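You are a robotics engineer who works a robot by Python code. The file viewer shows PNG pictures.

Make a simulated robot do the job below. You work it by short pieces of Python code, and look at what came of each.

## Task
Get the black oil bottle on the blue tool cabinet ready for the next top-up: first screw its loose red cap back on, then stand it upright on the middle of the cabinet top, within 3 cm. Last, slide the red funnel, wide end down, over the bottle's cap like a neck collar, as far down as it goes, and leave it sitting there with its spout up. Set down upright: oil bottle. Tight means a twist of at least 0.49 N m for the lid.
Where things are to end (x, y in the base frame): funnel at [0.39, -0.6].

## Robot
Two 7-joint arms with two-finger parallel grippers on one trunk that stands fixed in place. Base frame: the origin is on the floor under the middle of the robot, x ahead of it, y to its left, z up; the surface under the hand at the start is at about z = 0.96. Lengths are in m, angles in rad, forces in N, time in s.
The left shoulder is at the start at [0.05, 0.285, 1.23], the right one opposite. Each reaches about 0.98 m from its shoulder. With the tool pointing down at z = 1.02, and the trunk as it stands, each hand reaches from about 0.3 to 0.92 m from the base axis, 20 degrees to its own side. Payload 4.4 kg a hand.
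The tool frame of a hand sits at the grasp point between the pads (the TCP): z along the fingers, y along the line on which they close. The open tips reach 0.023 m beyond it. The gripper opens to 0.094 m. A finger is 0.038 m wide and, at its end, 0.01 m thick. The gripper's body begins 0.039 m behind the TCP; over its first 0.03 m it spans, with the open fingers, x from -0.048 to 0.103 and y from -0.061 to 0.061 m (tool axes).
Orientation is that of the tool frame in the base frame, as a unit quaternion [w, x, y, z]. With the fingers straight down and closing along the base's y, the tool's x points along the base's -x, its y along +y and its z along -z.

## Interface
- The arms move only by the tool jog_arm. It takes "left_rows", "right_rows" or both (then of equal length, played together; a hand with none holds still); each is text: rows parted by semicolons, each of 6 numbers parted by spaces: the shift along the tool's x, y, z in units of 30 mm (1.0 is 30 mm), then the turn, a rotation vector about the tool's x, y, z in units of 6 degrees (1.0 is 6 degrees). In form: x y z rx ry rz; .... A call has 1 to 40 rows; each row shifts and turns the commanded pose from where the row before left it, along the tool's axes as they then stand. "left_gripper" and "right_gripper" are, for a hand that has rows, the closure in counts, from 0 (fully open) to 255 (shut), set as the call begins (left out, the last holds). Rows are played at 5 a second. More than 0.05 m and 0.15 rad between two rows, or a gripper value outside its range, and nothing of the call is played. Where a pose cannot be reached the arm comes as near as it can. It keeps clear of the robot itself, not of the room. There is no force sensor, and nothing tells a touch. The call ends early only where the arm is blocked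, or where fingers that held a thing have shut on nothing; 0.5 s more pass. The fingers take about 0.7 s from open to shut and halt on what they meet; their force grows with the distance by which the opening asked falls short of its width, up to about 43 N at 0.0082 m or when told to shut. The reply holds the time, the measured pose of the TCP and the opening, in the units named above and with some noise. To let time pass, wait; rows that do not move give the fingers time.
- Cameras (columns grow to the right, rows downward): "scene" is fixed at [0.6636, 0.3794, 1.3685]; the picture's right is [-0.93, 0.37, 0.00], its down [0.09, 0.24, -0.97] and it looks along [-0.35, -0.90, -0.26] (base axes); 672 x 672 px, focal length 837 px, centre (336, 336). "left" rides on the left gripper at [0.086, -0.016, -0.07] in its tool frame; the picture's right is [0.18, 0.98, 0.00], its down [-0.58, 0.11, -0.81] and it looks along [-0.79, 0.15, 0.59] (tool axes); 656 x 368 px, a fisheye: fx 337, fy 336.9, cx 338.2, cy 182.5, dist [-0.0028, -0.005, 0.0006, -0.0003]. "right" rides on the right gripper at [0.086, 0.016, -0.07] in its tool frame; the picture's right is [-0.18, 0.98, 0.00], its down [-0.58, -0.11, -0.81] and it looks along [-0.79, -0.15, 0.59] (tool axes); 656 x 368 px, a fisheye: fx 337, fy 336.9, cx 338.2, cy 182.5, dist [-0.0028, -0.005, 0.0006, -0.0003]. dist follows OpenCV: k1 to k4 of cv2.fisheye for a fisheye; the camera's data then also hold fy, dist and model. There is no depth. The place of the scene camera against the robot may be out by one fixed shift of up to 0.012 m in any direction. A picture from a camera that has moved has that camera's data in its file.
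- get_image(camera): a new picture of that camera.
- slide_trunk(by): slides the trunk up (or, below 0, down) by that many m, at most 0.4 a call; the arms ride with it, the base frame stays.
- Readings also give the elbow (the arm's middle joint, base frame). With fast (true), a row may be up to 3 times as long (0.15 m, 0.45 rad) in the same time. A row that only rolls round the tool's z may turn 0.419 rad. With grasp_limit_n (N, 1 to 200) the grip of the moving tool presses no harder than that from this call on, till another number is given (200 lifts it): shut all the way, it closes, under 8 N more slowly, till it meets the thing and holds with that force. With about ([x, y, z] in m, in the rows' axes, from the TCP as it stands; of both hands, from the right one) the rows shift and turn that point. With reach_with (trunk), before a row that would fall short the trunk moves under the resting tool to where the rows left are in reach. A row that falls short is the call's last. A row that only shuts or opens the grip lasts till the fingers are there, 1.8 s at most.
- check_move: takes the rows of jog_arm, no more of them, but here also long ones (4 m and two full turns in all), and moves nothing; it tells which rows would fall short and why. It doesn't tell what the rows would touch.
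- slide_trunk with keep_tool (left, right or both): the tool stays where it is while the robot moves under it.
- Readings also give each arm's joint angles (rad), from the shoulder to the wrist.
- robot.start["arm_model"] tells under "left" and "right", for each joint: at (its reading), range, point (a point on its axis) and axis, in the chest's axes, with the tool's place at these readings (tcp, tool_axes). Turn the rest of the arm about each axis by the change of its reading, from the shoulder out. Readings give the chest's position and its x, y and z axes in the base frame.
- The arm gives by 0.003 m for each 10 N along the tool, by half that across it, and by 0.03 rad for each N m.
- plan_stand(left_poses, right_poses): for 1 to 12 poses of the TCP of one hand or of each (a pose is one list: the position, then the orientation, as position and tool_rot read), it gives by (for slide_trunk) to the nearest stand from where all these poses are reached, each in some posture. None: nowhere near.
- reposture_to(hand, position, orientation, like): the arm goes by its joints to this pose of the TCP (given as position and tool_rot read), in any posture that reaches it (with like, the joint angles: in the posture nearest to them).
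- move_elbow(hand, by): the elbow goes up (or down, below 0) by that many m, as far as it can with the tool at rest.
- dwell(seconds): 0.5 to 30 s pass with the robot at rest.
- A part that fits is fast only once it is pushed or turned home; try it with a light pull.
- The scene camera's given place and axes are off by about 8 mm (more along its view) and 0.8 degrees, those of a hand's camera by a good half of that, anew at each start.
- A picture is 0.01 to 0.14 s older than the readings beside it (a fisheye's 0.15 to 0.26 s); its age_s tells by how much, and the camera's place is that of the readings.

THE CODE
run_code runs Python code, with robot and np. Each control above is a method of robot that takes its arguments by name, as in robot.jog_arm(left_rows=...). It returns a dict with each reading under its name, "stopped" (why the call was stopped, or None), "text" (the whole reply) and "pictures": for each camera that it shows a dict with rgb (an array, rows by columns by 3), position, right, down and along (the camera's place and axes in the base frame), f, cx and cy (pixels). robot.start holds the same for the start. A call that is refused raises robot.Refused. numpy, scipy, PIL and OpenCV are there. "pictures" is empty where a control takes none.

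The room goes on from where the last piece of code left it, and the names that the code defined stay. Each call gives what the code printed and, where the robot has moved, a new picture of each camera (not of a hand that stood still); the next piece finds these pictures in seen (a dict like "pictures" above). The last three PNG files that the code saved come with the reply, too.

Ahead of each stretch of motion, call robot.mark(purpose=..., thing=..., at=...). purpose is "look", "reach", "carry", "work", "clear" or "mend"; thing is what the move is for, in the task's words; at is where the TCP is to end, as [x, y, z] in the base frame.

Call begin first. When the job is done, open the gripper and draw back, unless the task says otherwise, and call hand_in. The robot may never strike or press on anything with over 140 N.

Request:
begin()

```text
The code runs in /workdir/runs/start0.
time_s: 0.0
left_position: [0.5055, -0.0748, 1.4271]
left_tool_rot: [-0.001, 0.0, 1.0, 0.0]
left_gripper_width: 0.0941
left_joint angles: [2.004, 0.024, -1.225, 1.278, 1.92, -2.011, 1.408]
left_elbow: [0.4289, 0.2788, 1.4118]
right_position: [0.3729, -0.4573, 1.3526]
right_tool_rot: [-0.001, 0.0, 1.0, 0.0]
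right_gripper_width: 0.0942
right_joint angles: [0.115, 1.988, 0.41, 2.042, -0.942, 1.808, -2.529]
right_elbow: [0.0498, -0.6656, 1.4092]
trunk travel left (down, up): [-0.31, 0.254]
chest position: [0.0004, -0.0, 1.2299]
chest axes: [[1.0, 0.0002, 0.0], [-0.0002, 1.0, 0.0], [0.0, 0.0, 1.0]]
at 0 s; pictures: scene, right, left
```

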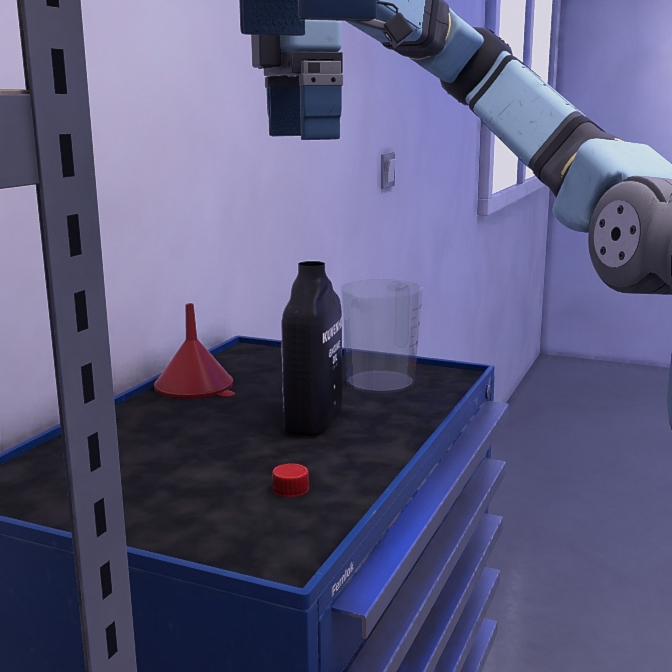

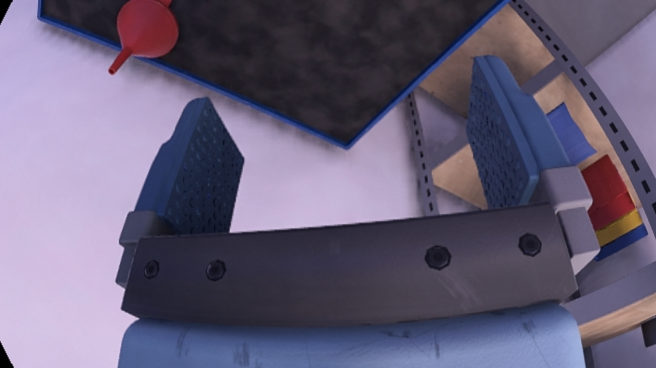

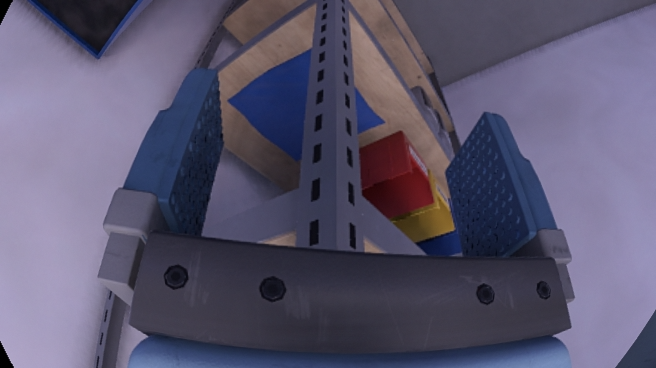

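```python
import json, cv2
from PIL import Image
S=robot.start
print(S.keys())
for k,v in S.items():
    if k not in('pictures',): print(k,v)
for k,p in S['pictures'].items():
    print(k,{a:(b if a!='rgb' else b.shape) for a,b in p.items()})
im=S['pictures']['scene']['rgb']
Image.fromarray(im[230:530,130:460]).resize((1320,1200),Image.BICUBIC).save('a.png')
Image.fromarray(im).resize((1344,1344),Image.BICUBIC).save('b.png')
```

```text
dict_keys(['stopped', 'text', 'time_s', 'left_position', 'left_tool_rot', 'left_gripper_width', 'left_joint angles', 'left_elbow', 'right_position', 'right_tool_rot', 'right_gripper_width', 'right_joint angles', 'right_elbow', 'trunk travel left (down, up)', 'chest position', 'chest axes', 'pictures', 'arm_model'])
stopped None
text time_s: 0.0
left_position: [0.5055, -0.0748, 1.4271]
left_tool_rot: [-0.001, 0.0, 1.0, 0.0]
left_gripper_width: 0.0941
left_joint angles: [2.004, 0.024, -1.225, 1.278, 1.92, -2.011, 1.408]
left_elbow: [0.4289, 0.2788, 1.4118]
right_position: [0.3729, -0.4573, 1.3526]
right_tool_rot: [-0.001, 0.0, 1.0, 0.0]
right_gripper_width: 0.0942
right_joint angles: [0.115, 1.988, 0.41, 2.042, -0.942, 1.808, -2.529]
right_elbow: [0.0498, -0.6656, 1.4092]
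trunk travel left (down, up): [-0.31, 0.254]
chest position: [0.0004, -0.0, 1.2299]
chest axes: [[1.0, 0.0002, 0.0], [-0.0002, 1.0, 0.0], [0.0, 0.0, 1.0]]
time_s 0.0
left_position [0.5055, -0.0748, 1.4271]
left_tool_rot [-0.001, 0.0, 1.0, 0.0]
left_gripper_width 0.0941
left_joint angles [2.004, 0.024, -1.225, 1.278, 1.92, -2.011, 1.408]
left_elbow [0.4289, 0.2788, 1.4118]
right_position [0.3729, -0.4573, 1.3526]
right_tool_rot [-0.001, 0.0, 1.0, 0.0]
right_gripper_width 0.0942
right_joint angles [0.115, 1.988, 0.41, 2.042, -0.942, 1.808, -2.529]
right_elbow [0.0498, -0.6656, 1.4092]
trunk travel left (down, up) [-0.31, 0.254]
chest position [0.0004, -0.0, 1.2299]
chest axes [[1.0, 0.0002, 0.0], [-0.0002, 1.0, 0.0], [0.0, 0.0, 1.0]]
arm_model {'left': {'at': [2.00329, 0.02496, -1.22487, 1.27723, 1.91934, -2.0101, 1.40796], 'range': [[-1.15192, 2.96706], [-0.40143, 2.56563], [-2.56563, 2.56563], [0.03491, 2.51327], [-2.86234, 2.86234], [-2.00713, 2.00713], [-3.00197, 3.00197]], 'point': [[0.05, 0.2094, 0.0], [0.05, 0.285, 0.0], [0.1644, 0.2881, 0.0528], [0.4288, 0.2767, 0.1823], [0.4657, 0.1683, 0.2429], [0.5057, -0.0746, 0.3586], [0.5057, -0.0746, 0.3036]], 'axis': [[0.0, -1.0, 0.0], [-0.4191, 0.0, 0.9079], [-0.9077, -0.025, -0.419], [0.402, -0.3389, -0.8506], [-0.1471, 0.893, -0.4253], [-0.9867, -0.1626, 0.0], [0.0, 0.0001, 1.0]], 'slides': [False, False, False, False, False, False, False], 'tcp': [0.5057, -0.0746, 0.1966], 'tool_axes': [[-1.0, -0.0004, 0.0], [-0.0004, 1.0, -0.0001], [0.0, -0.0001, -1.0]]}, 'right': {'at': [0.11606, 1.98776, 0.41068, 2.04186, -0.94265, 1.80799, -2.52863], 'range': [[-1.15192, 2.96706], [-0.40143, 2.56563], [-2.56563, 2.56563], [0.03491, 2.51327], [-2.86234, 2.86234], [-2.00713, 2.00713], [-3.00197, 3.00197]], 'point': [[0.05, -0.2094, 0.0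], [0.05, -0.285, 0.0], [0.0441, -0.4002, 0.0507], [0.0477, -0.6658, 0.1783], [0.1565, -0.6091, 0.2198], [0.3728, -0.457, 0.2837], [0.3728, -0.457, 0.2287]], 'axis': [[0.0, -1.0, 0.0], [-0.9933, 0.0, -0.1158], [-0.0469, -0.9143, 0.4022], [-0.4935, 0.3713, 0.7865], [0.7951, 0.5591, 0.235], [-0.5752, 0.818, 0.0], [0.0001, 0.0001, -1.0]], 'slides': [False, False, False, False, False, False, False], 'tcp': [0.3728, -0.457, 0.1217], 'tool_axes': [[-1.0, 0.0002, -0.0001], [0.0002, 1.0, 0.0001], [0.0001, 0.0001, -1.0]]}}
scene {'position': array([0.6636, 0.3794, 1.3685]), 'right': array([-0.9303,  0.3668,  0.    ]), 'down': array([ 0.0939,  0.2383, -0.9666]), 'along': array([-0.3546, -0.8993, -0.2561]), 'f': 836.8, 'cx': 336.0, 'cy': 336.0, 'age_s': 0.073, 'rgb': (672, 672, 3)}
right {'position': array([ 0.2849, -0.4412,  1.4222]), 'right': array([1.841e-01, 9.829e-01, 6.000e-04]), 'down': array([ 0.582 , -0.1095,  0.8058]), 'along': array([ 0.7921, -0.148 , -0.5922]), 'f': 337.0, 'cx': 338.2, 'cy': 182.5, 'fy': 336.9, 'dist': array([-0.0028, -0.005 ,  0.0006, -0.0003]), 'model': 'fisheye', 'age_s': 0.242, 'rgb': (368, 656, 3)}
left {'position': array([ 0.4198, -0.0895,  1.4969]), 'right': array([-1.845e-01,  9.828e-01,  5.000e-04]), 'down': array([0.5813, 0.1087, 0.8064]), 'along': array([ 0.7924,  0.1491, -0.5914]), 'f': 337.0, 'cx': 338.2, 'cy': 182.5, 'fy': 336.9, 'dist': array([-0.0028, -0.005 ,  0.0006, -0.0003]), 'model': 'fisheye', 'age_s': 0.231, 'rgb': (368, 656, 3)}
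at 0 s; pictures: a.png, b.png
```

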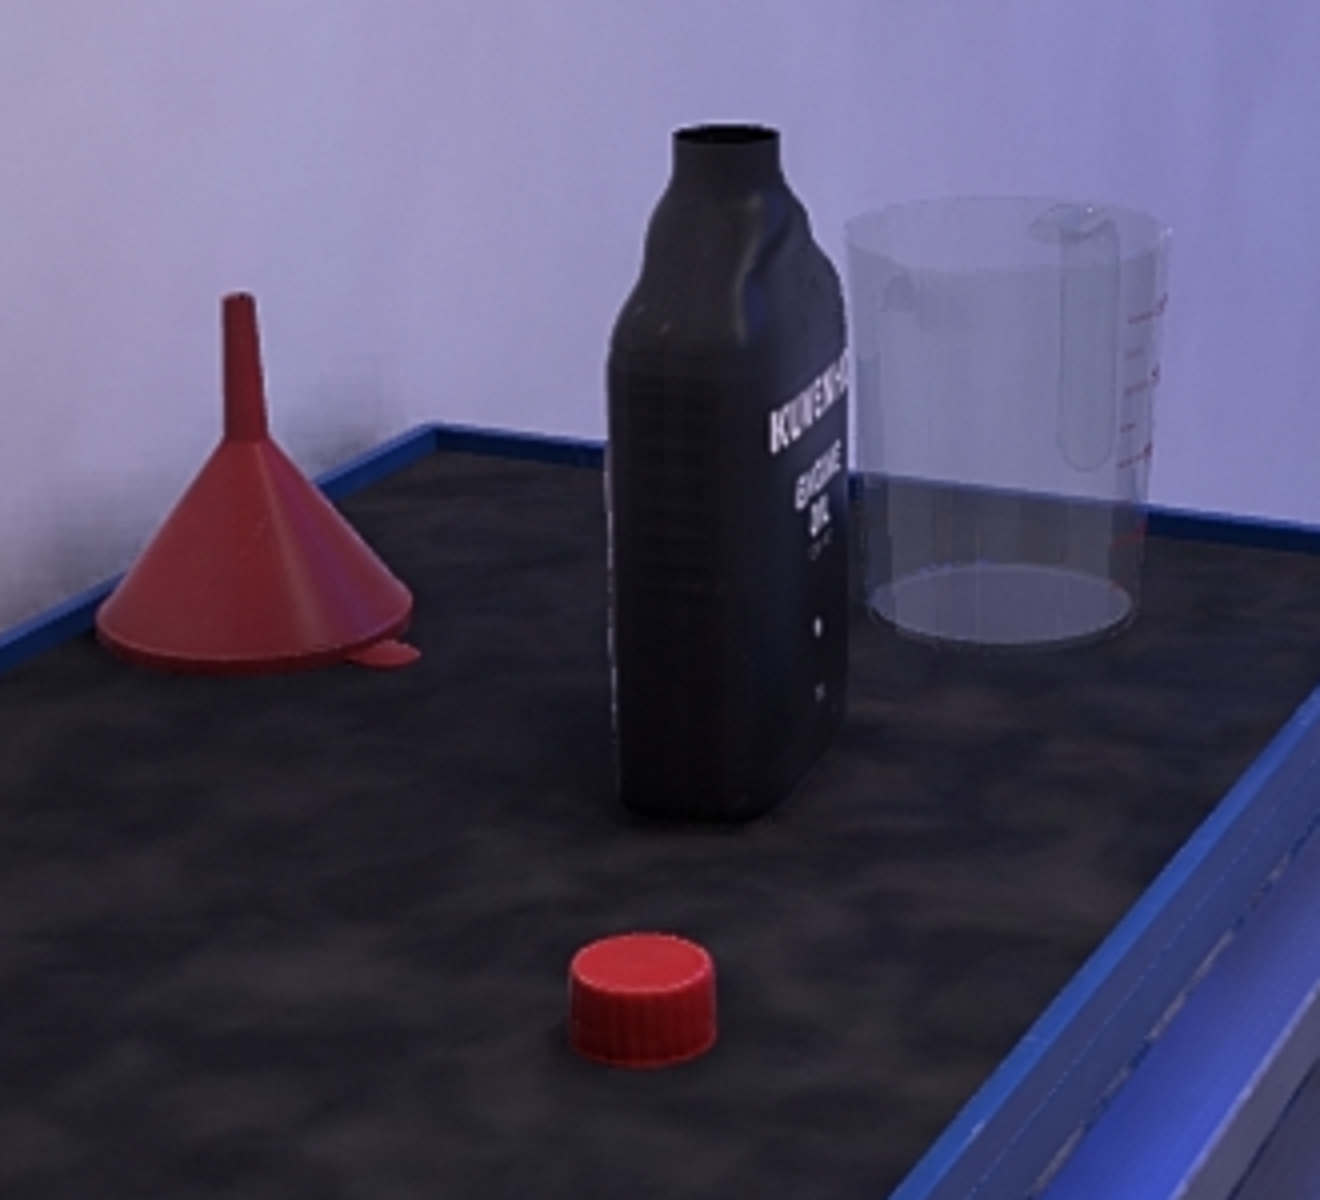

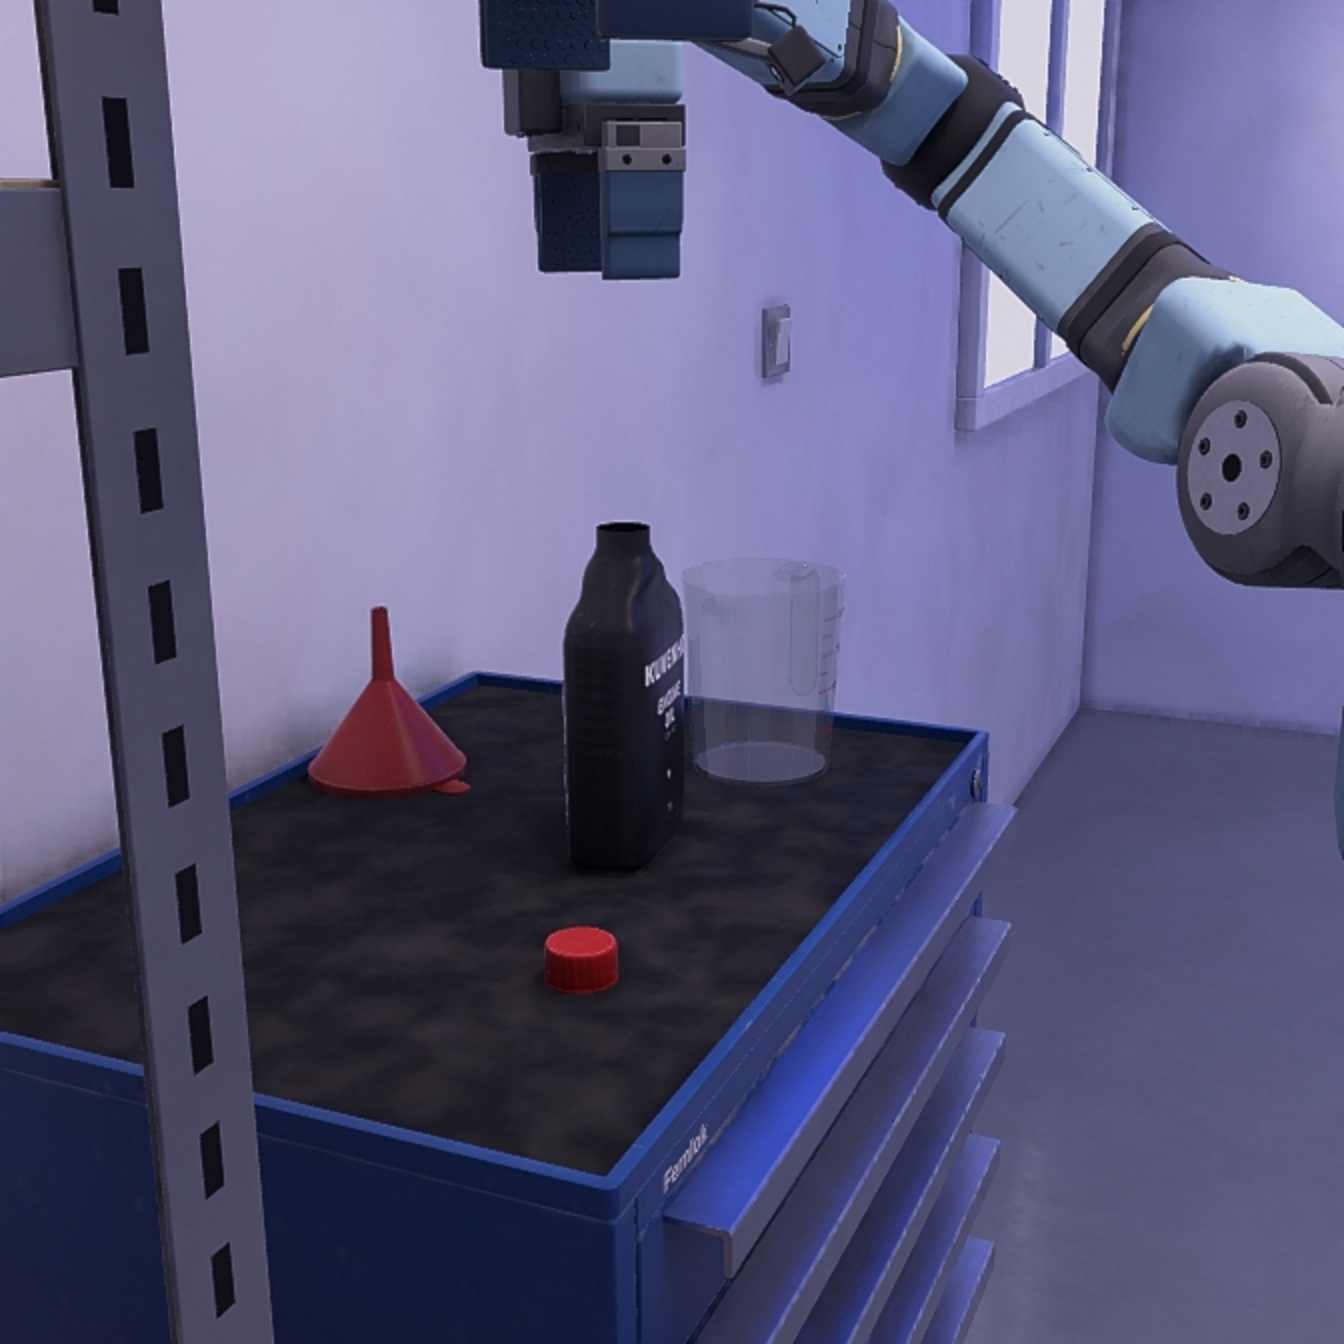

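```python
from scipy.spatial.transform import Rotation as Rot
def ray(p,u,v):
    if p.get('model')=='fisheye':
        K=np.array([[p['f'],0,p['cx']],[0,p['fy'],p['cy']],[0,0,1.]])
        xd=(u-p['cx'])/p['f']; yd=(v-p['cy'])/p['fy']
        td=np.hypot(xd,yd); t=td; k=p['dist']
        for _ in range(20):
            t=td/(1+k[0]*t**2+k[1]*t**4+k[2]*t**6+k[3]*t**8)
        d=(np.sin(t)*(xd*p['right']+yd*p['down'])/max(td,1e-9))+np.cos(t)*p['along']
    else:
        d=(u-p['cx'])/p['f']*p['right']+(v-p['cy'])/p['f']*p['down']+p['along']
    return np.array(p['position'],float),d/np.linalg.norm(d)
def proj(p,X):
    d=np.array(X,float)-p['position']; x,y,z=d@p['right'],d@p['down'],d@p['along']
    if p.get('model')=='fisheye':
        r=np.hypot(x,y); t=np.arctan2(r,z); k=p['dist']
        td=t*(1+k[0]*t**2+k[1]*t**4+k[2]*t**6+k[3]*t**8)
        return np.array([p['cx']+p['f']*td*x/r,p['cy']+p['fy']*td*y/r]).T
    return np.array([p['cx']+p['f']*x/z,p['cy']+p['f']*y/z]).T
def onz(p,u,v,z):
    o,d=ray(p,u,v); return o+d*(z-o[2])/d[2]
def tri(*rs):
    A=np.zeros((3,3));b=np.zeros(3)
    for o,d in rs:
        M=np.eye(3)-np.outer(d,d);A+=M;b+=M@o
    X=np.linalg.solve(A,b)
    return X,[np.linalg.norm(np.cross(X-o,d)) for o,d in rs]
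np.set_printoptions(precision=4,suppress=True)
P0=S['pictures']; sc=P0['scene']; rc=P0['right']; lc=P0['left']
for n,(u,v) in dict(near=(305,592),farR=(493,367),farL=(238,337),Ledge=(0,519),Ledge2=(0,455)).items():
    print(n,onz(sc,u,v,0.97))
print('right cam corners',onz(rc,347,149,.97),onz(rc,39,19,.97),onz(rc,508,0,.97), 'left',onz(lc,99,57,.97))
print('cap',onz(sc,290.7,487,.96))
print('funnel base',onz(sc,193.5,384,.96))
print('funnel tip',tri(ray(sc,189.5,304),ray(rc,112,72)))
print('jug',onz(sc,380,381,.96))
print('bottle',onz(sc,286,432,.96),onz(sc,320,435,.96),onz(sc,341,413,.96))
print('corner',tri(ray(sc,238,337),ray(rc,39,19)), tri(ray(lc,99,57),ray(rc,347,149)))
Image.fromarray(rc['rgb'][:200,:400]).resize((1600,800),Image.BICUBIC).save('a.png')
```

```text
near [ 0.4532 -0.2272  0.97  ]
farR [-0.054  -0.7423  0.97  ]
farL [ 0.2833 -1.0798  0.97  ]
Ledge [ 0.6973 -0.4683  0.97  ]
Ledge2 [ 0.6963 -0.646   0.97  ]
right cam corners [ 0.7816 -0.516   0.97  ] [ 0.3125 -0.9838  0.97  ] [ 0.491  -0.2259  0.97  ] left [ 0.7857 -0.5232  0.97  ]
cap [ 0.391  -0.4519  0.96  ]
funnel base [ 0.4134 -0.8637  0.96  ]
funnel tip (array([ 0.4287, -0.7639,  1.1064]), [np.float64(0.0066208688787030455), np.float64(0.006620868878702866)])
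jug [ 0.1353 -0.7705  0.96  ]
bottle [ 0.3428 -0.6156  0.96  ] [ 0.3044 -0.5889  0.96  ] [ 0.2474 -0.6567  0.96  ]
corner (array([ 0.314 , -0.9468,  1.004 ]), [np.float64(0.0042449212187423944), np.float64(0.004244921218742178)]) (array([ 0.7792, -0.5164,  0.9754]), [np.float64(0.0025214888540440036), np.float64(0.0025214888540441263)])
at 0 s; pictures: a.png
```

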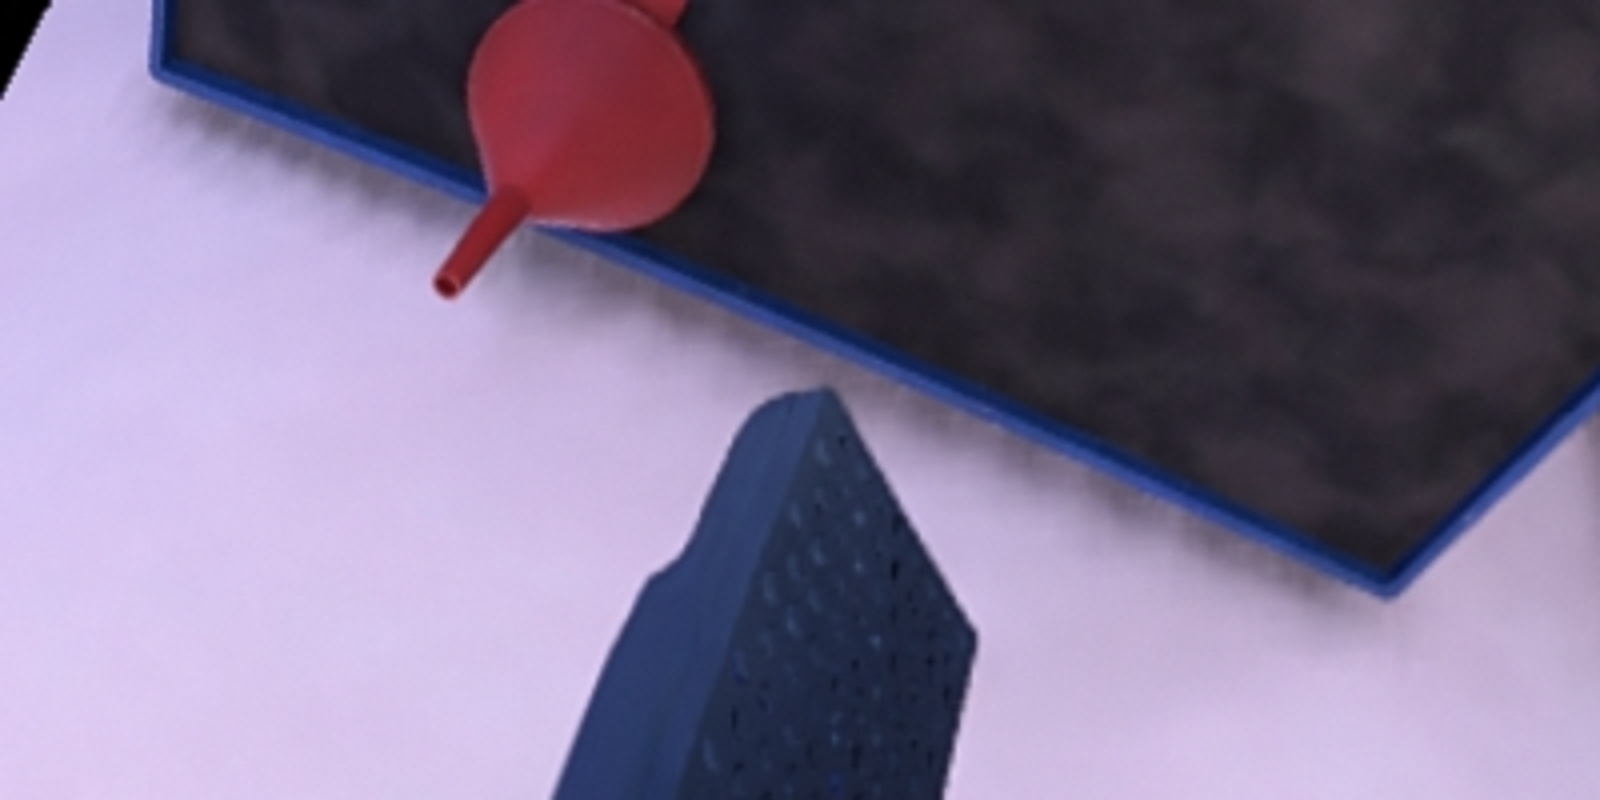

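```python
def qR(q): return Rot.from_quat([q[1],q[2],q[3],q[0]]).as_matrix()
def Rq(R):
    q=Rot.from_matrix(R).as_quat(); return [float(q[3]),float(q[0]),float(q[1]),float(q[2])]
def crop(p,x0,y0,x1,y1,s,name,pts=(),gain=1.0,grid=True,gamma=1.0):
    im=p['rgb'][y0:y1,x0:x1].astype(float)
    im=np.clip(255*(im/255*gain)**gamma,0,255).astype(np.uint8)
    im=cv2.resize(im,None,fx=s,fy=s,interpolation=cv2.INTER_CUBIC).copy()
    if grid:
        st=10 if (x1-x0)<=200 else 20 if (x1-x0)<=400 else 50
        for x in range((x0//st+1)*st,x1,st):
            X=int((x-x0+.5)*s); cv2.line(im,(X,0),(X,8),(255,255,0),1); cv2.putText(im,str(x),(X-12,22),0,.4,(255,255,0),1)
        for y in range((y0//st+1)*st,y1,st):
            Y=int((y-y0+.5)*s); cv2.line(im,(0,Y),(8,Y),(255,255,0),1); cv2.putText(im,str(y),(10,Y+4),0,.4,(255,255,0),1)
    for uv in pts:
        cv2.circle(im,(int(round((uv[0]-x0+.5)*s)),int(round((uv[1]-y0+.5)*s))),2,(0,255,0),-1)
    Image.fromarray(im).save(name)
def tips(pos,q,w):
    R=qR(q);return [np.array(pos)+R@np.array([x,sy*(w/2+t),.023]) for x in(-.019,.019) for sy in(-1,1) for t in(0,.01)]
pr=[proj(sc,X) for X in tips(S['right_position'],S['right_tool_rot'],.094)]
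pl=[proj(sc,X) for X in tips(S['left_position'],S['left_tool_rot'],.094)]
print(np.array(pr),np.array(pl))
def avg(cam,n=6):
    ps=[robot.get_image(camera=cam)['pictures'][cam] for i in range(n)]
    p=dict(ps[-1]); p['rgb']=np.mean([q['rgb'] for q in ps],0)
    for k in('position','right','down','along'): p[k]=np.mean([q[k] for q in ps],0)
    return p
sc0=avg('scene'); rc0=avg('right'); lc0=avg('left')
crop(sc0,220,0,400,160,7,'a.png',pr+pl,gamma=.7)
print({k:rc0[k] for k in('position','right','down','along')})
```

```text
[[269.7504 151.6854]
 [267.0323 151.3155]
 [298.2275 155.5599]
 [301.6079 156.0198]
 [303.0729 151.065 ]
 [300.0699 150.7066]
 [334.4823 154.8135]
 [338.2044 155.2577]] [[243.2929  51.5755]
 [238.8212  52.7031]
 [295.0001  38.5373]
 [301.7953  36.8238]
 [304.4117  53.1212]
 [298.9866  54.1922]
 [366.7667  40.812 ]
 [374.9102  39.2044]]
{'position': array([ 0.2849, -0.4412,  1.4222]), 'right': array([0.1841, 0.9829, 0.0006]), 'down': array([ 0.582 , -0.1095,  0.8058]), 'along': array([ 0.7921, -0.148 , -0.5922])}
at 0 s; pictures: a.png
```

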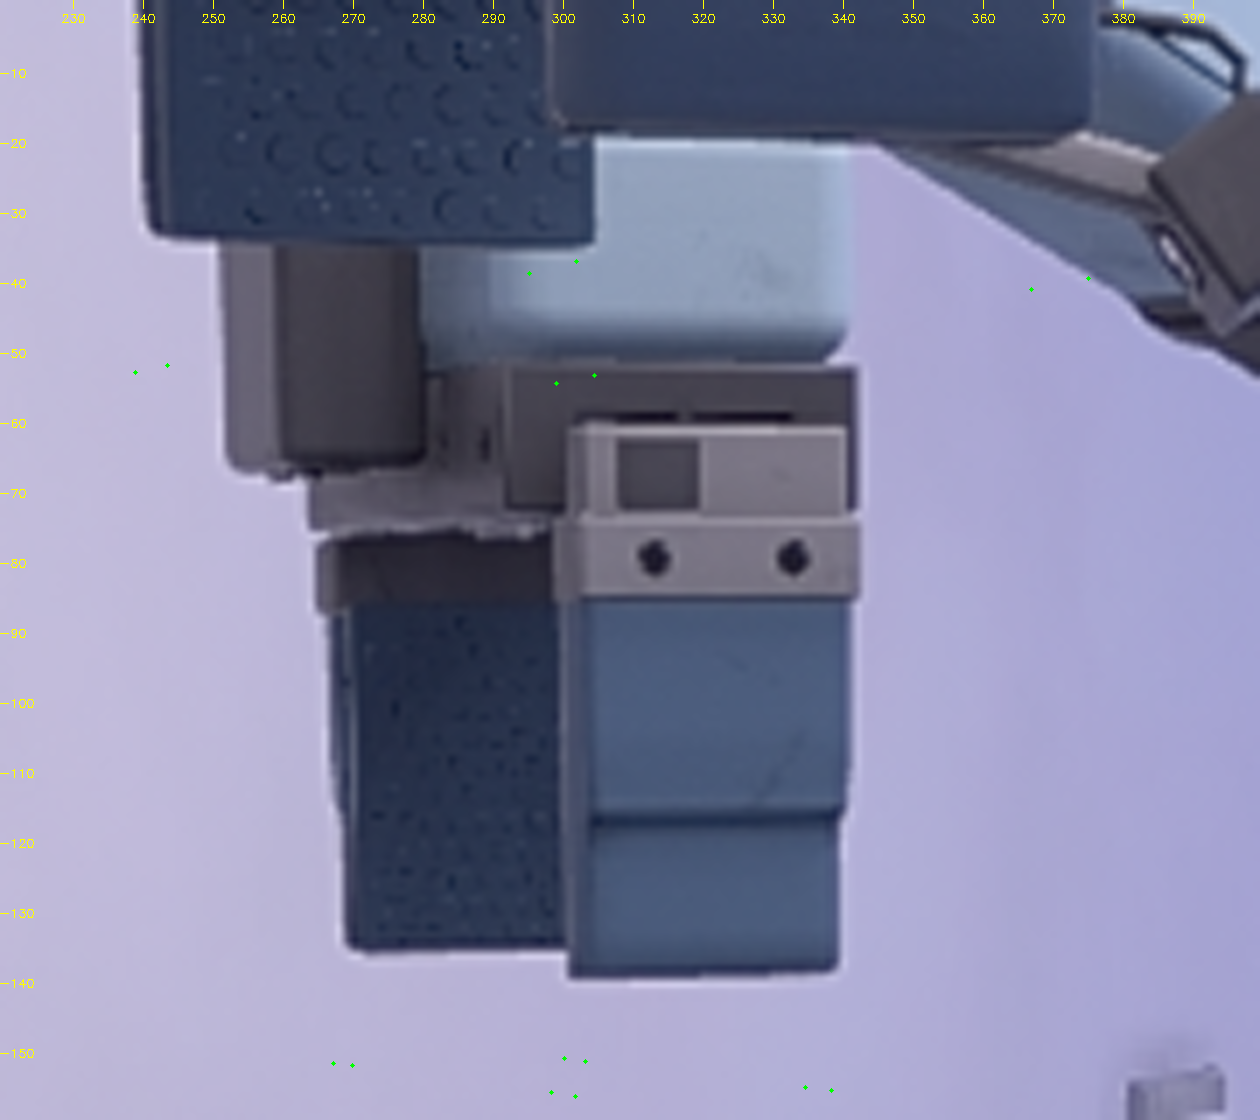

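```python
crop(sc0,140,250,300,410,7,'a.png',gamma=.7)
crop(sc0,260,420,400,620,6,'b.png',gamma=.6)
crop(sc0,270,250,510,450,5,'c.png',gamma=.55)
```

```text
at 0 s; pictures: a.png, b.png, c.png
```

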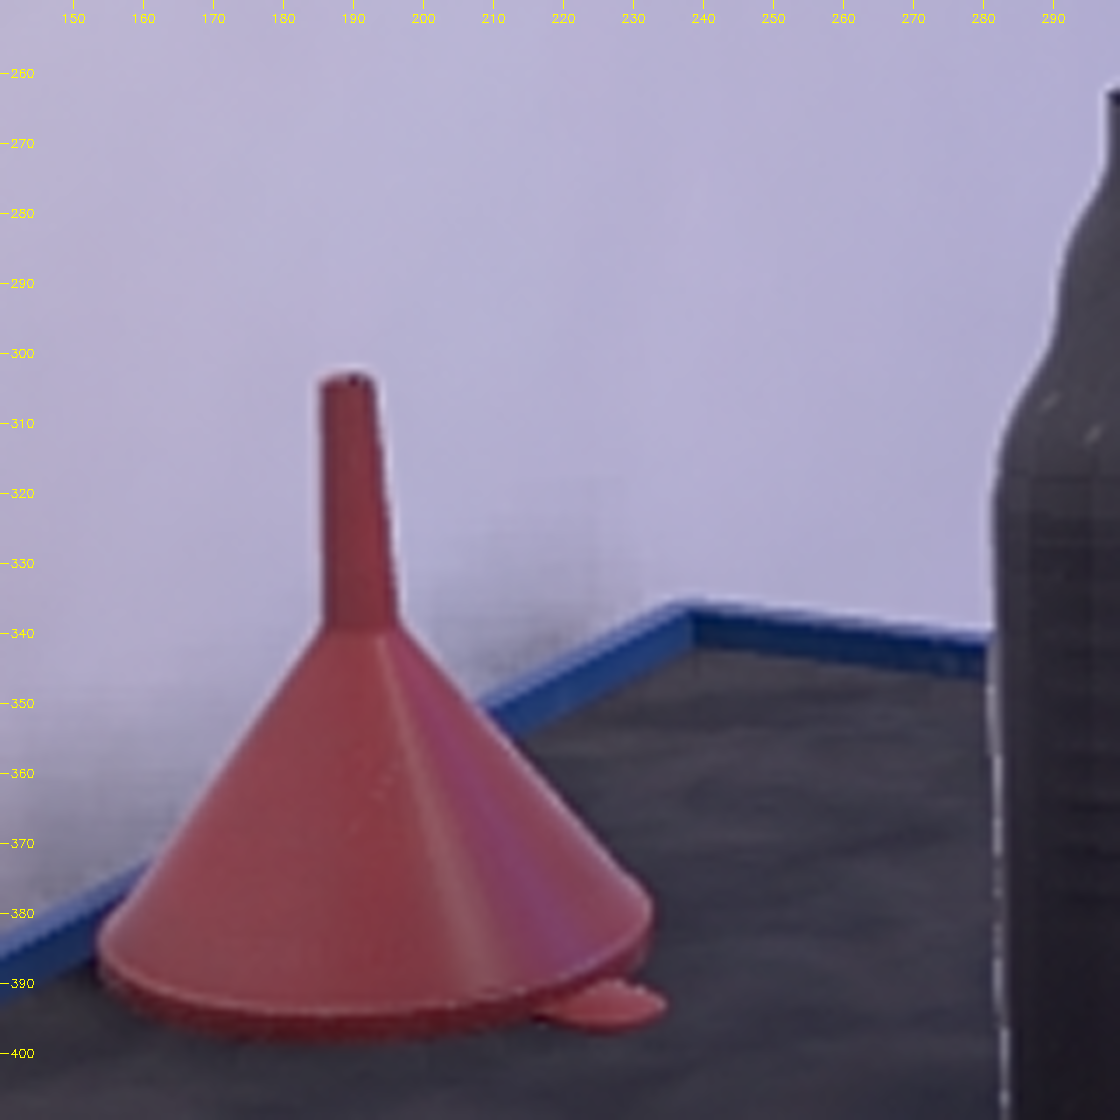

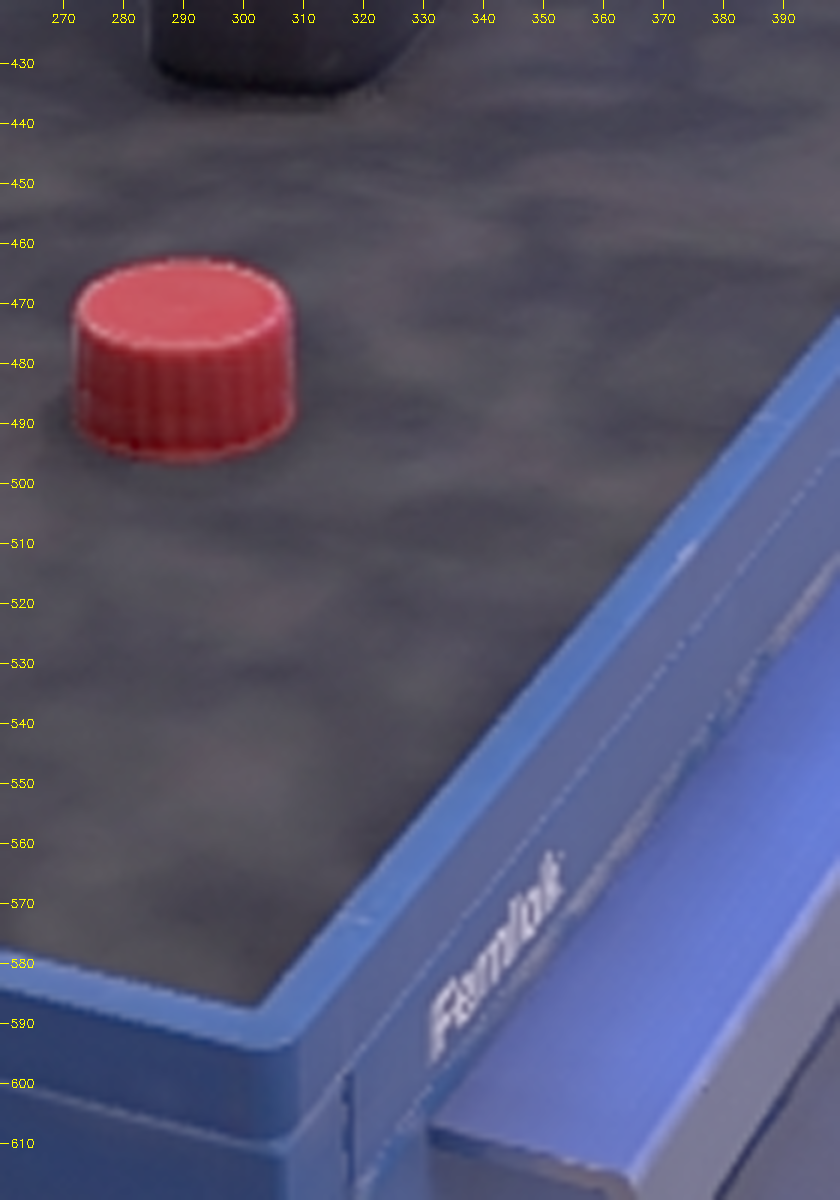

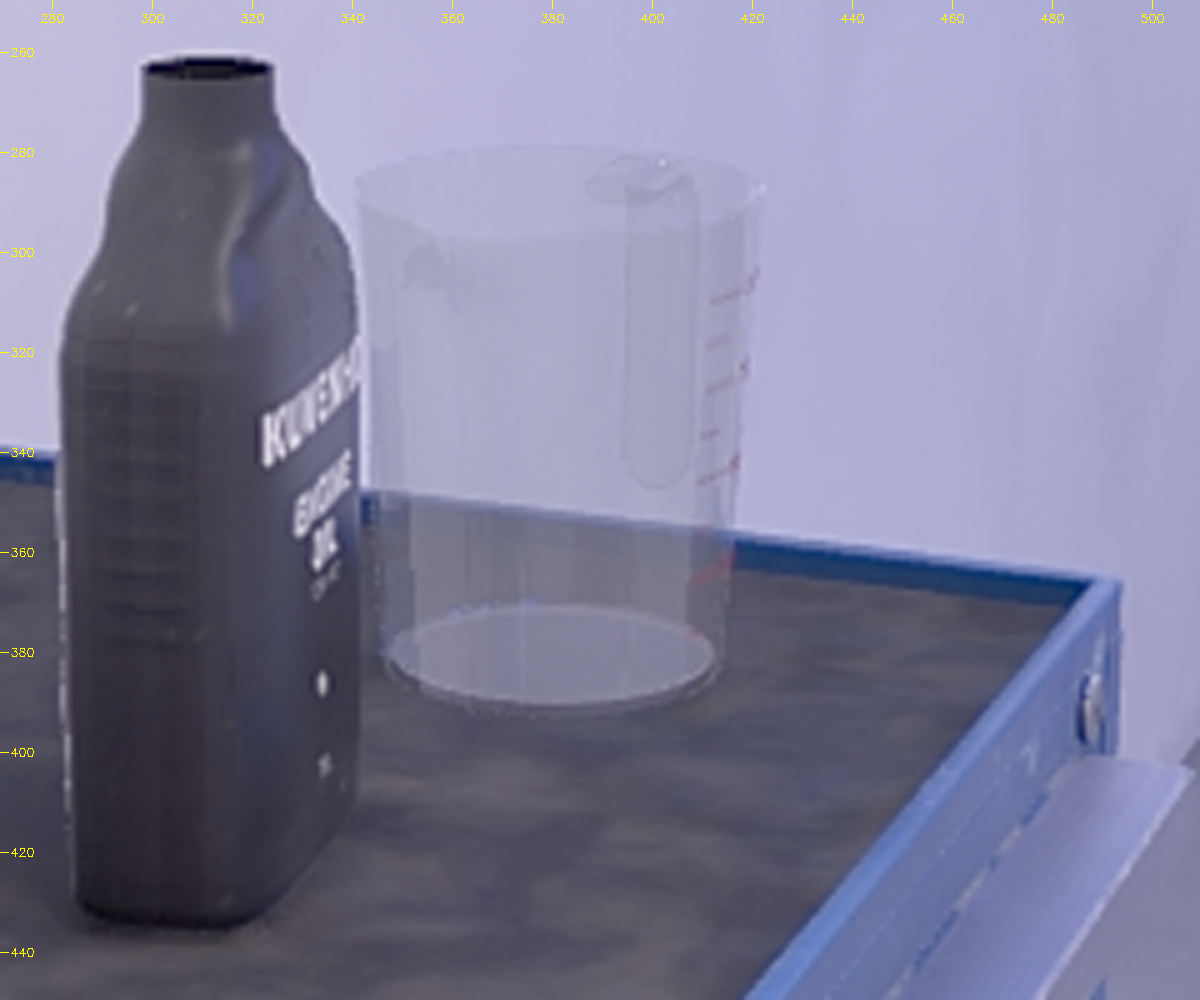

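```python
crop(rc0,20,0,260,180,6,'a.png',[proj(rc0,X) for X in tips(S['right_position'],S['right_tool_rot'],.094)],gamma=.7)
crop(rc0,320,0,560,200,6,'b.png',[proj(rc0,X) for X in tips(S['right_position'],S['right_tool_rot'],.094)],gamma=.7)
crop(lc0,0,0,560,200,3,'c.png',[proj(lc0,X) for X in tips(S['left_position'],S['left_tool_rot'],.094)],gamma=.7)
```

```text
at 0 s; pictures: a.png, b.png, c.png
```

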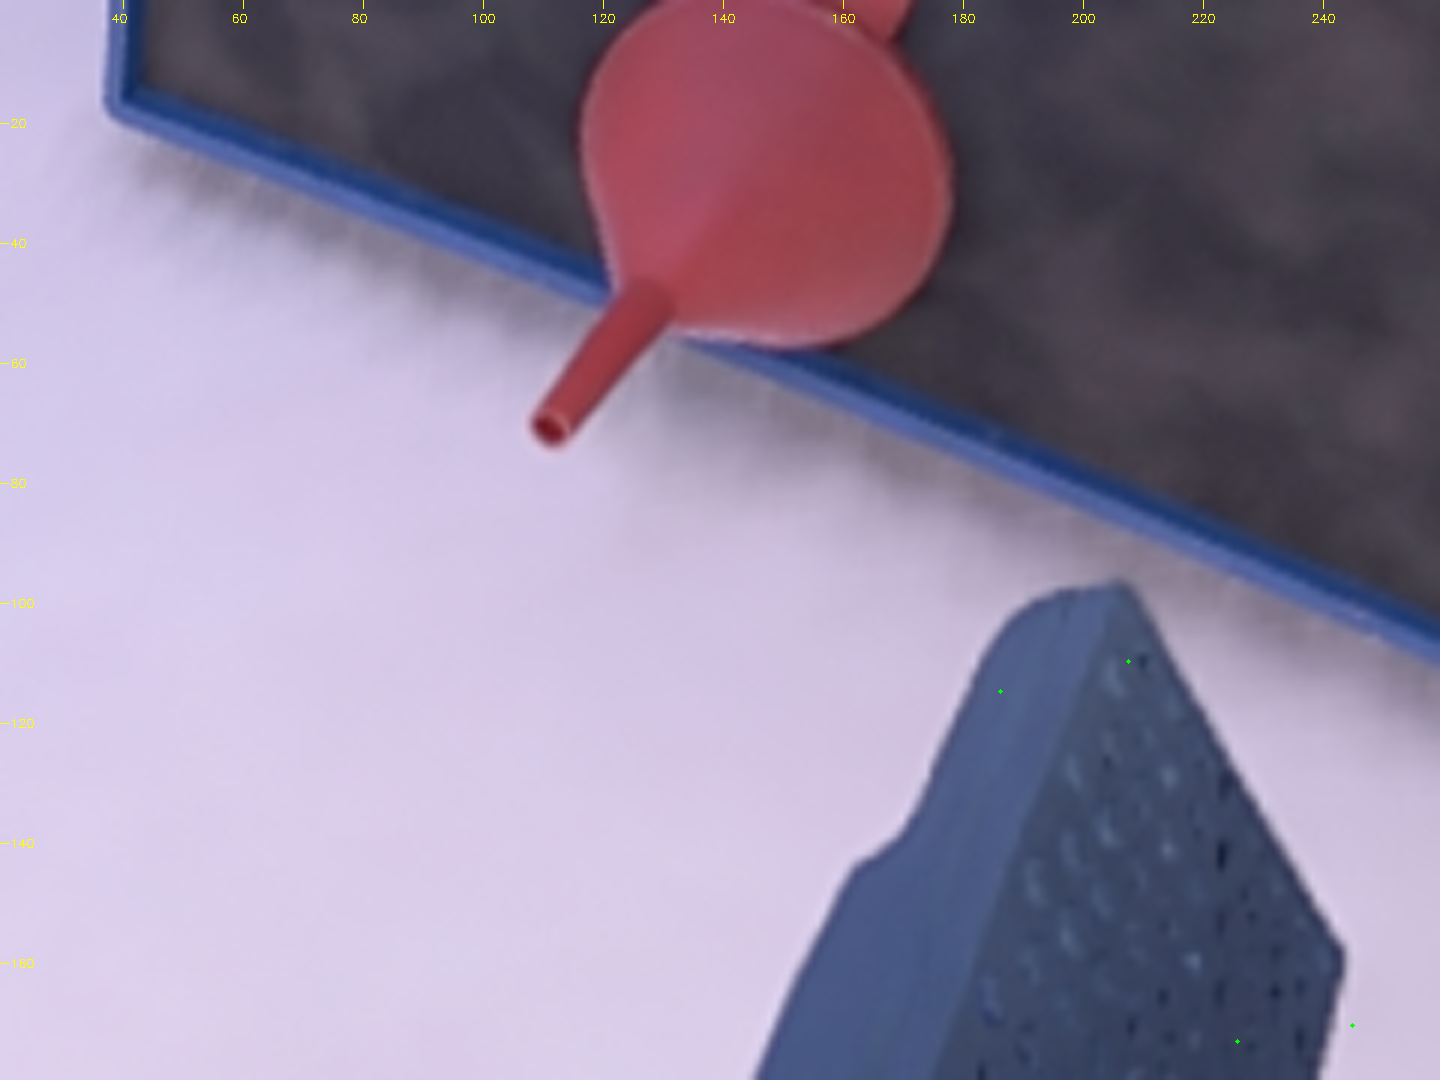

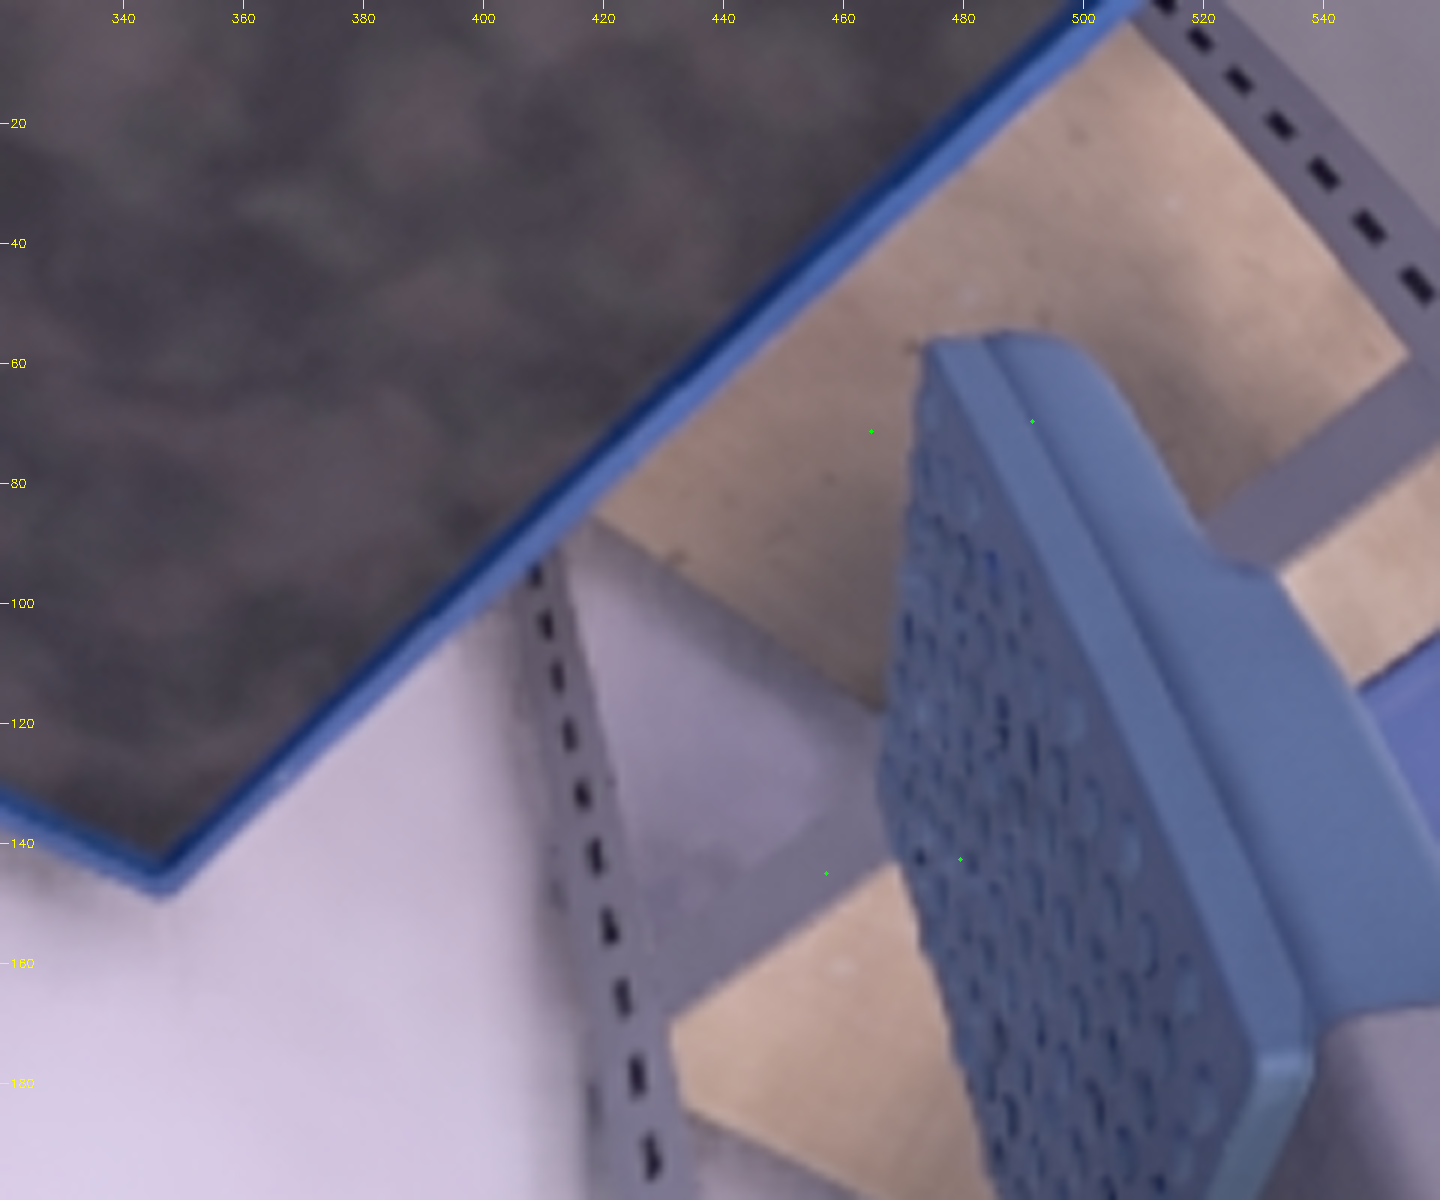

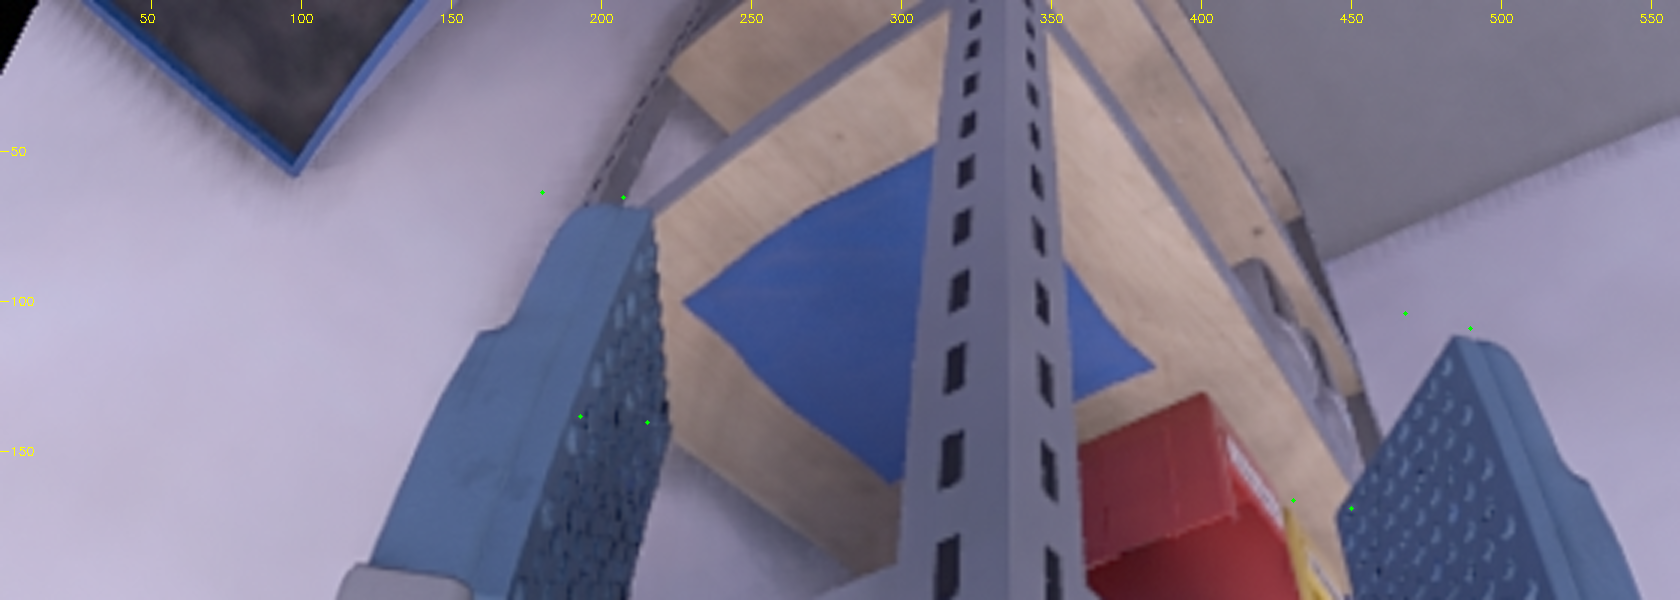

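```python
from scipy.optimize import least_squares
def corr(p,e):
    # e: shift (cam axes) and rotvec (cam axes)
    A=np.array([p['right'],p['down'],p['along']]).T
    U,_,Vt=np.linalg.svd(A);A=U@Vt
    B=A@Rot.from_rotvec(e[3:6]).as_matrix()
    q=dict(p);q['position']=p['position']+A@e[:3];q['right'],q['down'],q['along']=B.T
    return q
def T(pos,q,x): return np.array(pos)+qR(q)@np.array(x)
RP=(S['right_position'],S['right_tool_rot']);LP=(S['left_position'],S['left_tool_rot'])
fr=[((.019,-.047,.023),(206.5,95.5)),((-.019,-.047,.023),(244,157.5)),((.019,.047,.023),(473.7,55.5)),((-.019,.047,.023),(465.3,131))]
fl=[((.019,-.047,.023),(217,69)),((-.019,-.047,.023),(223,143)),((.019,.047,.023),(484,110.5)),((-.019,.047,.023),(445,171.5))]
scpts=[(T(*RP,(-.019,-.047,.023)),(270.5,135.5)),(T(*RP,(-.019,.047,.023)),(300.3,139.2)),(T(*RP,(.019,.057,.023)),(339.3,138.5)),
 (T(*LP,(-.019,-.047,.023)),(243,33.2)),(T(*LP,(.019,-.047,.023)),(304.5,34.5)),(T(*LP,(-.019,.047,.023)),(297.5,18.7)),(T(*LP,(.019,.057,.023)),(375.7,19))]
def cab(c,a,b,dz=0):
    u=np.array([np.cos(c[2]),np.sin(c[2]),0]);v=np.array([u[1],-u[0],0])
    return np.array([c[0],c[1],c[5]+dz])+a*u*c[3]/2+b*v*c[4]/2
def linedist(p,uv,A,B):
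    o,d=ray(p,*uv);n=np.cross(A-o,B-o);n/=np.linalg.norm(n);return (n@d)*p['f']
def res0(x):
    es,er,el,c=x[:6],x[6:12],x[12:18],x[18:25];ft=x[25:28]
    s,r,l=corr(sc0,es),corr(rc0,er),corr(lc0,el)
    R=[es[:3]/np.array([.006,.006,.009]),es[3:]/.01,er[:3]/.003,er[3:]/.005,el[:3]/.003,el[3:]/.005]
    for X,uv in scpts:R.append((proj(s,X)-uv)/1.2)
    for X,uv in fr:R.append((proj(r,T(*RP,X))-uv)/1.5)
    for X,uv in fl:R.append((proj(l,T(*LP,X))-uv)/1.5)
    for p,a,b,dz,uv in [(s,1,-1,0,(302.3,587.7)),(s,-1,1,0,(238.5,337)),(s,-1,-1,0,(487.5,366.3)),(r,-1,1,0,(40.3,16.5)),(r,1,1,0,(346.5,145.5)),(l,1,1,0,(97.7,55.5)),(s,-1,1,1,(238.5,342.3)),(r,-1,1,1,(43.3,14)),(r,1,1,1,(346.5,142))]:
        R.append((proj(p,cab(c,a,b,-dz*c[6]))-uv)/.6)
    R.append([linedist(r,(503,0),cab(c,1,1),cab(c,1,-1))/.7,linedist(s,(0,515.7),cab(c,1,1),cab(c,1,-1))/1.,linedist(s,(140,387),cab(c,1,1),cab(c,-1,1))/.7])
    R.append((proj(s,ft)-(189.2,303.8))/.6);R.append((proj(r,ft)-(111,70.8))/.6)
    R.append([(c[5]-c[6]-.96)/.01,(c[0]-.39)/.004,(c[1]+.6)/.004])
    return np.concatenate(R)
x0=np.r_[np.zeros(18),.39,-.6,.785,.66,.45,.97,.009,.43,-.77,1.1]
f=least_squares(res0,x0);X0=f.x
print(f.cost,X0[:6],X0[6:12],X0[12:18],X0[18:25],X0[25:],sep='\n');print(f.fun.round(1))
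print(np.sqrt(np.diag(np.linalg.inv(f.jac.T@f.jac))))
E=dict(scene=X0[:6],right=X0[6:12],left=X0[12:18]);zt=X0[23]-X0[24]
s=corr(sc0,E['scene'])
print('zt',zt,[cab(X0[18:25],a,b) for a in(1,-1) for b in(1,-1)])
print('cap',onz(s,290.3,488.3,zt),onz(s,272,488.3,zt),onz(s,308.7,488.3,zt))
print('funnel base',onz(s,193.3,385.5,zt),onz(s,153.5,387,zt),onz(s,233,383,zt))
print('jug',onz(s,380,382,zt),onz(s,346,382,zt))
print('bottle',onz(s,285,430,zt),onz(s,302,434.5,zt),onz(s,320,434,zt),onz(s,330,423,zt),onz(s,341,410,zt))
```

```text
17.925081021687564
[-0.0007  0.0015  0.0013 -0.0169 -0.0033  0.0095]
[-0.0008  0.0045  0.005  -0.001  -0.0053 -0.002 ]
[-0.0056 -0.0024  0.0036  0.0018  0.0033  0.0029]
[ 0.3909 -0.5971  0.7854  0.6543  0.4387  0.9713  0.0093]
[ 0.435  -0.7849  1.0865]
[-0.1  0.2  0.1 -1.7 -0.3  1.  -0.3  1.5  1.7 -0.2 -1.1 -0.4 -1.9 -0.8
  1.2  0.4  0.7  0.6  0.4  0.3 -0.5  0.1  0.5  0.1  0.5  0.2  0.6 -0.1
 -1.4  0.2  0.7 -0.2  0.4 -0.7  0.9  1.2 -0.6 -0.8 -0.4  1.2  0.  -0.8
  0.4  1.8 -0.  -0.9 -1.1  0.1 -0.4 -0.1 -0.7  0.4  0.6 -0.5 -0.1 -0.2
  0.1  0.1  0.6 -0.4 -0.3  0.1 -0.3 -0.4  0.   0.2  0.6  0.4 -0.   0.2
  0.2 -0.   0.3  0.2  0.2  0.7]
[0.001  0.0015 0.0034 0.0011 0.0015 0.0022 0.0006 0.0005 0.0007 0.0024
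 0.0033 0.0023 0.0005 0.0005 0.0007 0.0036 0.003  0.0029 0.0011 0.0024
 0.0023 0.0036 0.0024 0.0019 0.001  0.0012 0.0027 0.0017]
zt 0.9620066246603185 [array([ 0.7773, -0.5208,  0.9713]), array([ 0.4671, -0.2106,  0.9713]), array([ 0.3147, -0.9835,  0.9713]), array([ 0.0045, -0.6733,  0.9713])]
cap [ 0.4111 -0.4103  0.962 ] [ 0.4294 -0.4179  0.962 ] [ 0.3927 -0.4026  0.962 ]
funnel base [ 0.4357 -0.788   0.962 ] [ 0.4913 -0.8045  0.962 ] [ 0.3787 -0.7759  0.962 ]
jug [ 0.176  -0.6942  0.962 ] [ 0.2224 -0.714   0.962 ]
bottle [ 0.3647 -0.5706  0.962 ] [ 0.3496 -0.5481  0.962 ] [ 0.3282 -0.5408  0.962 ] [ 0.3032 -0.5706  0.962 ] [ 0.2725 -0.6089  0.962 ]
at 0 s; pictures: none, as the robot has not moved
```

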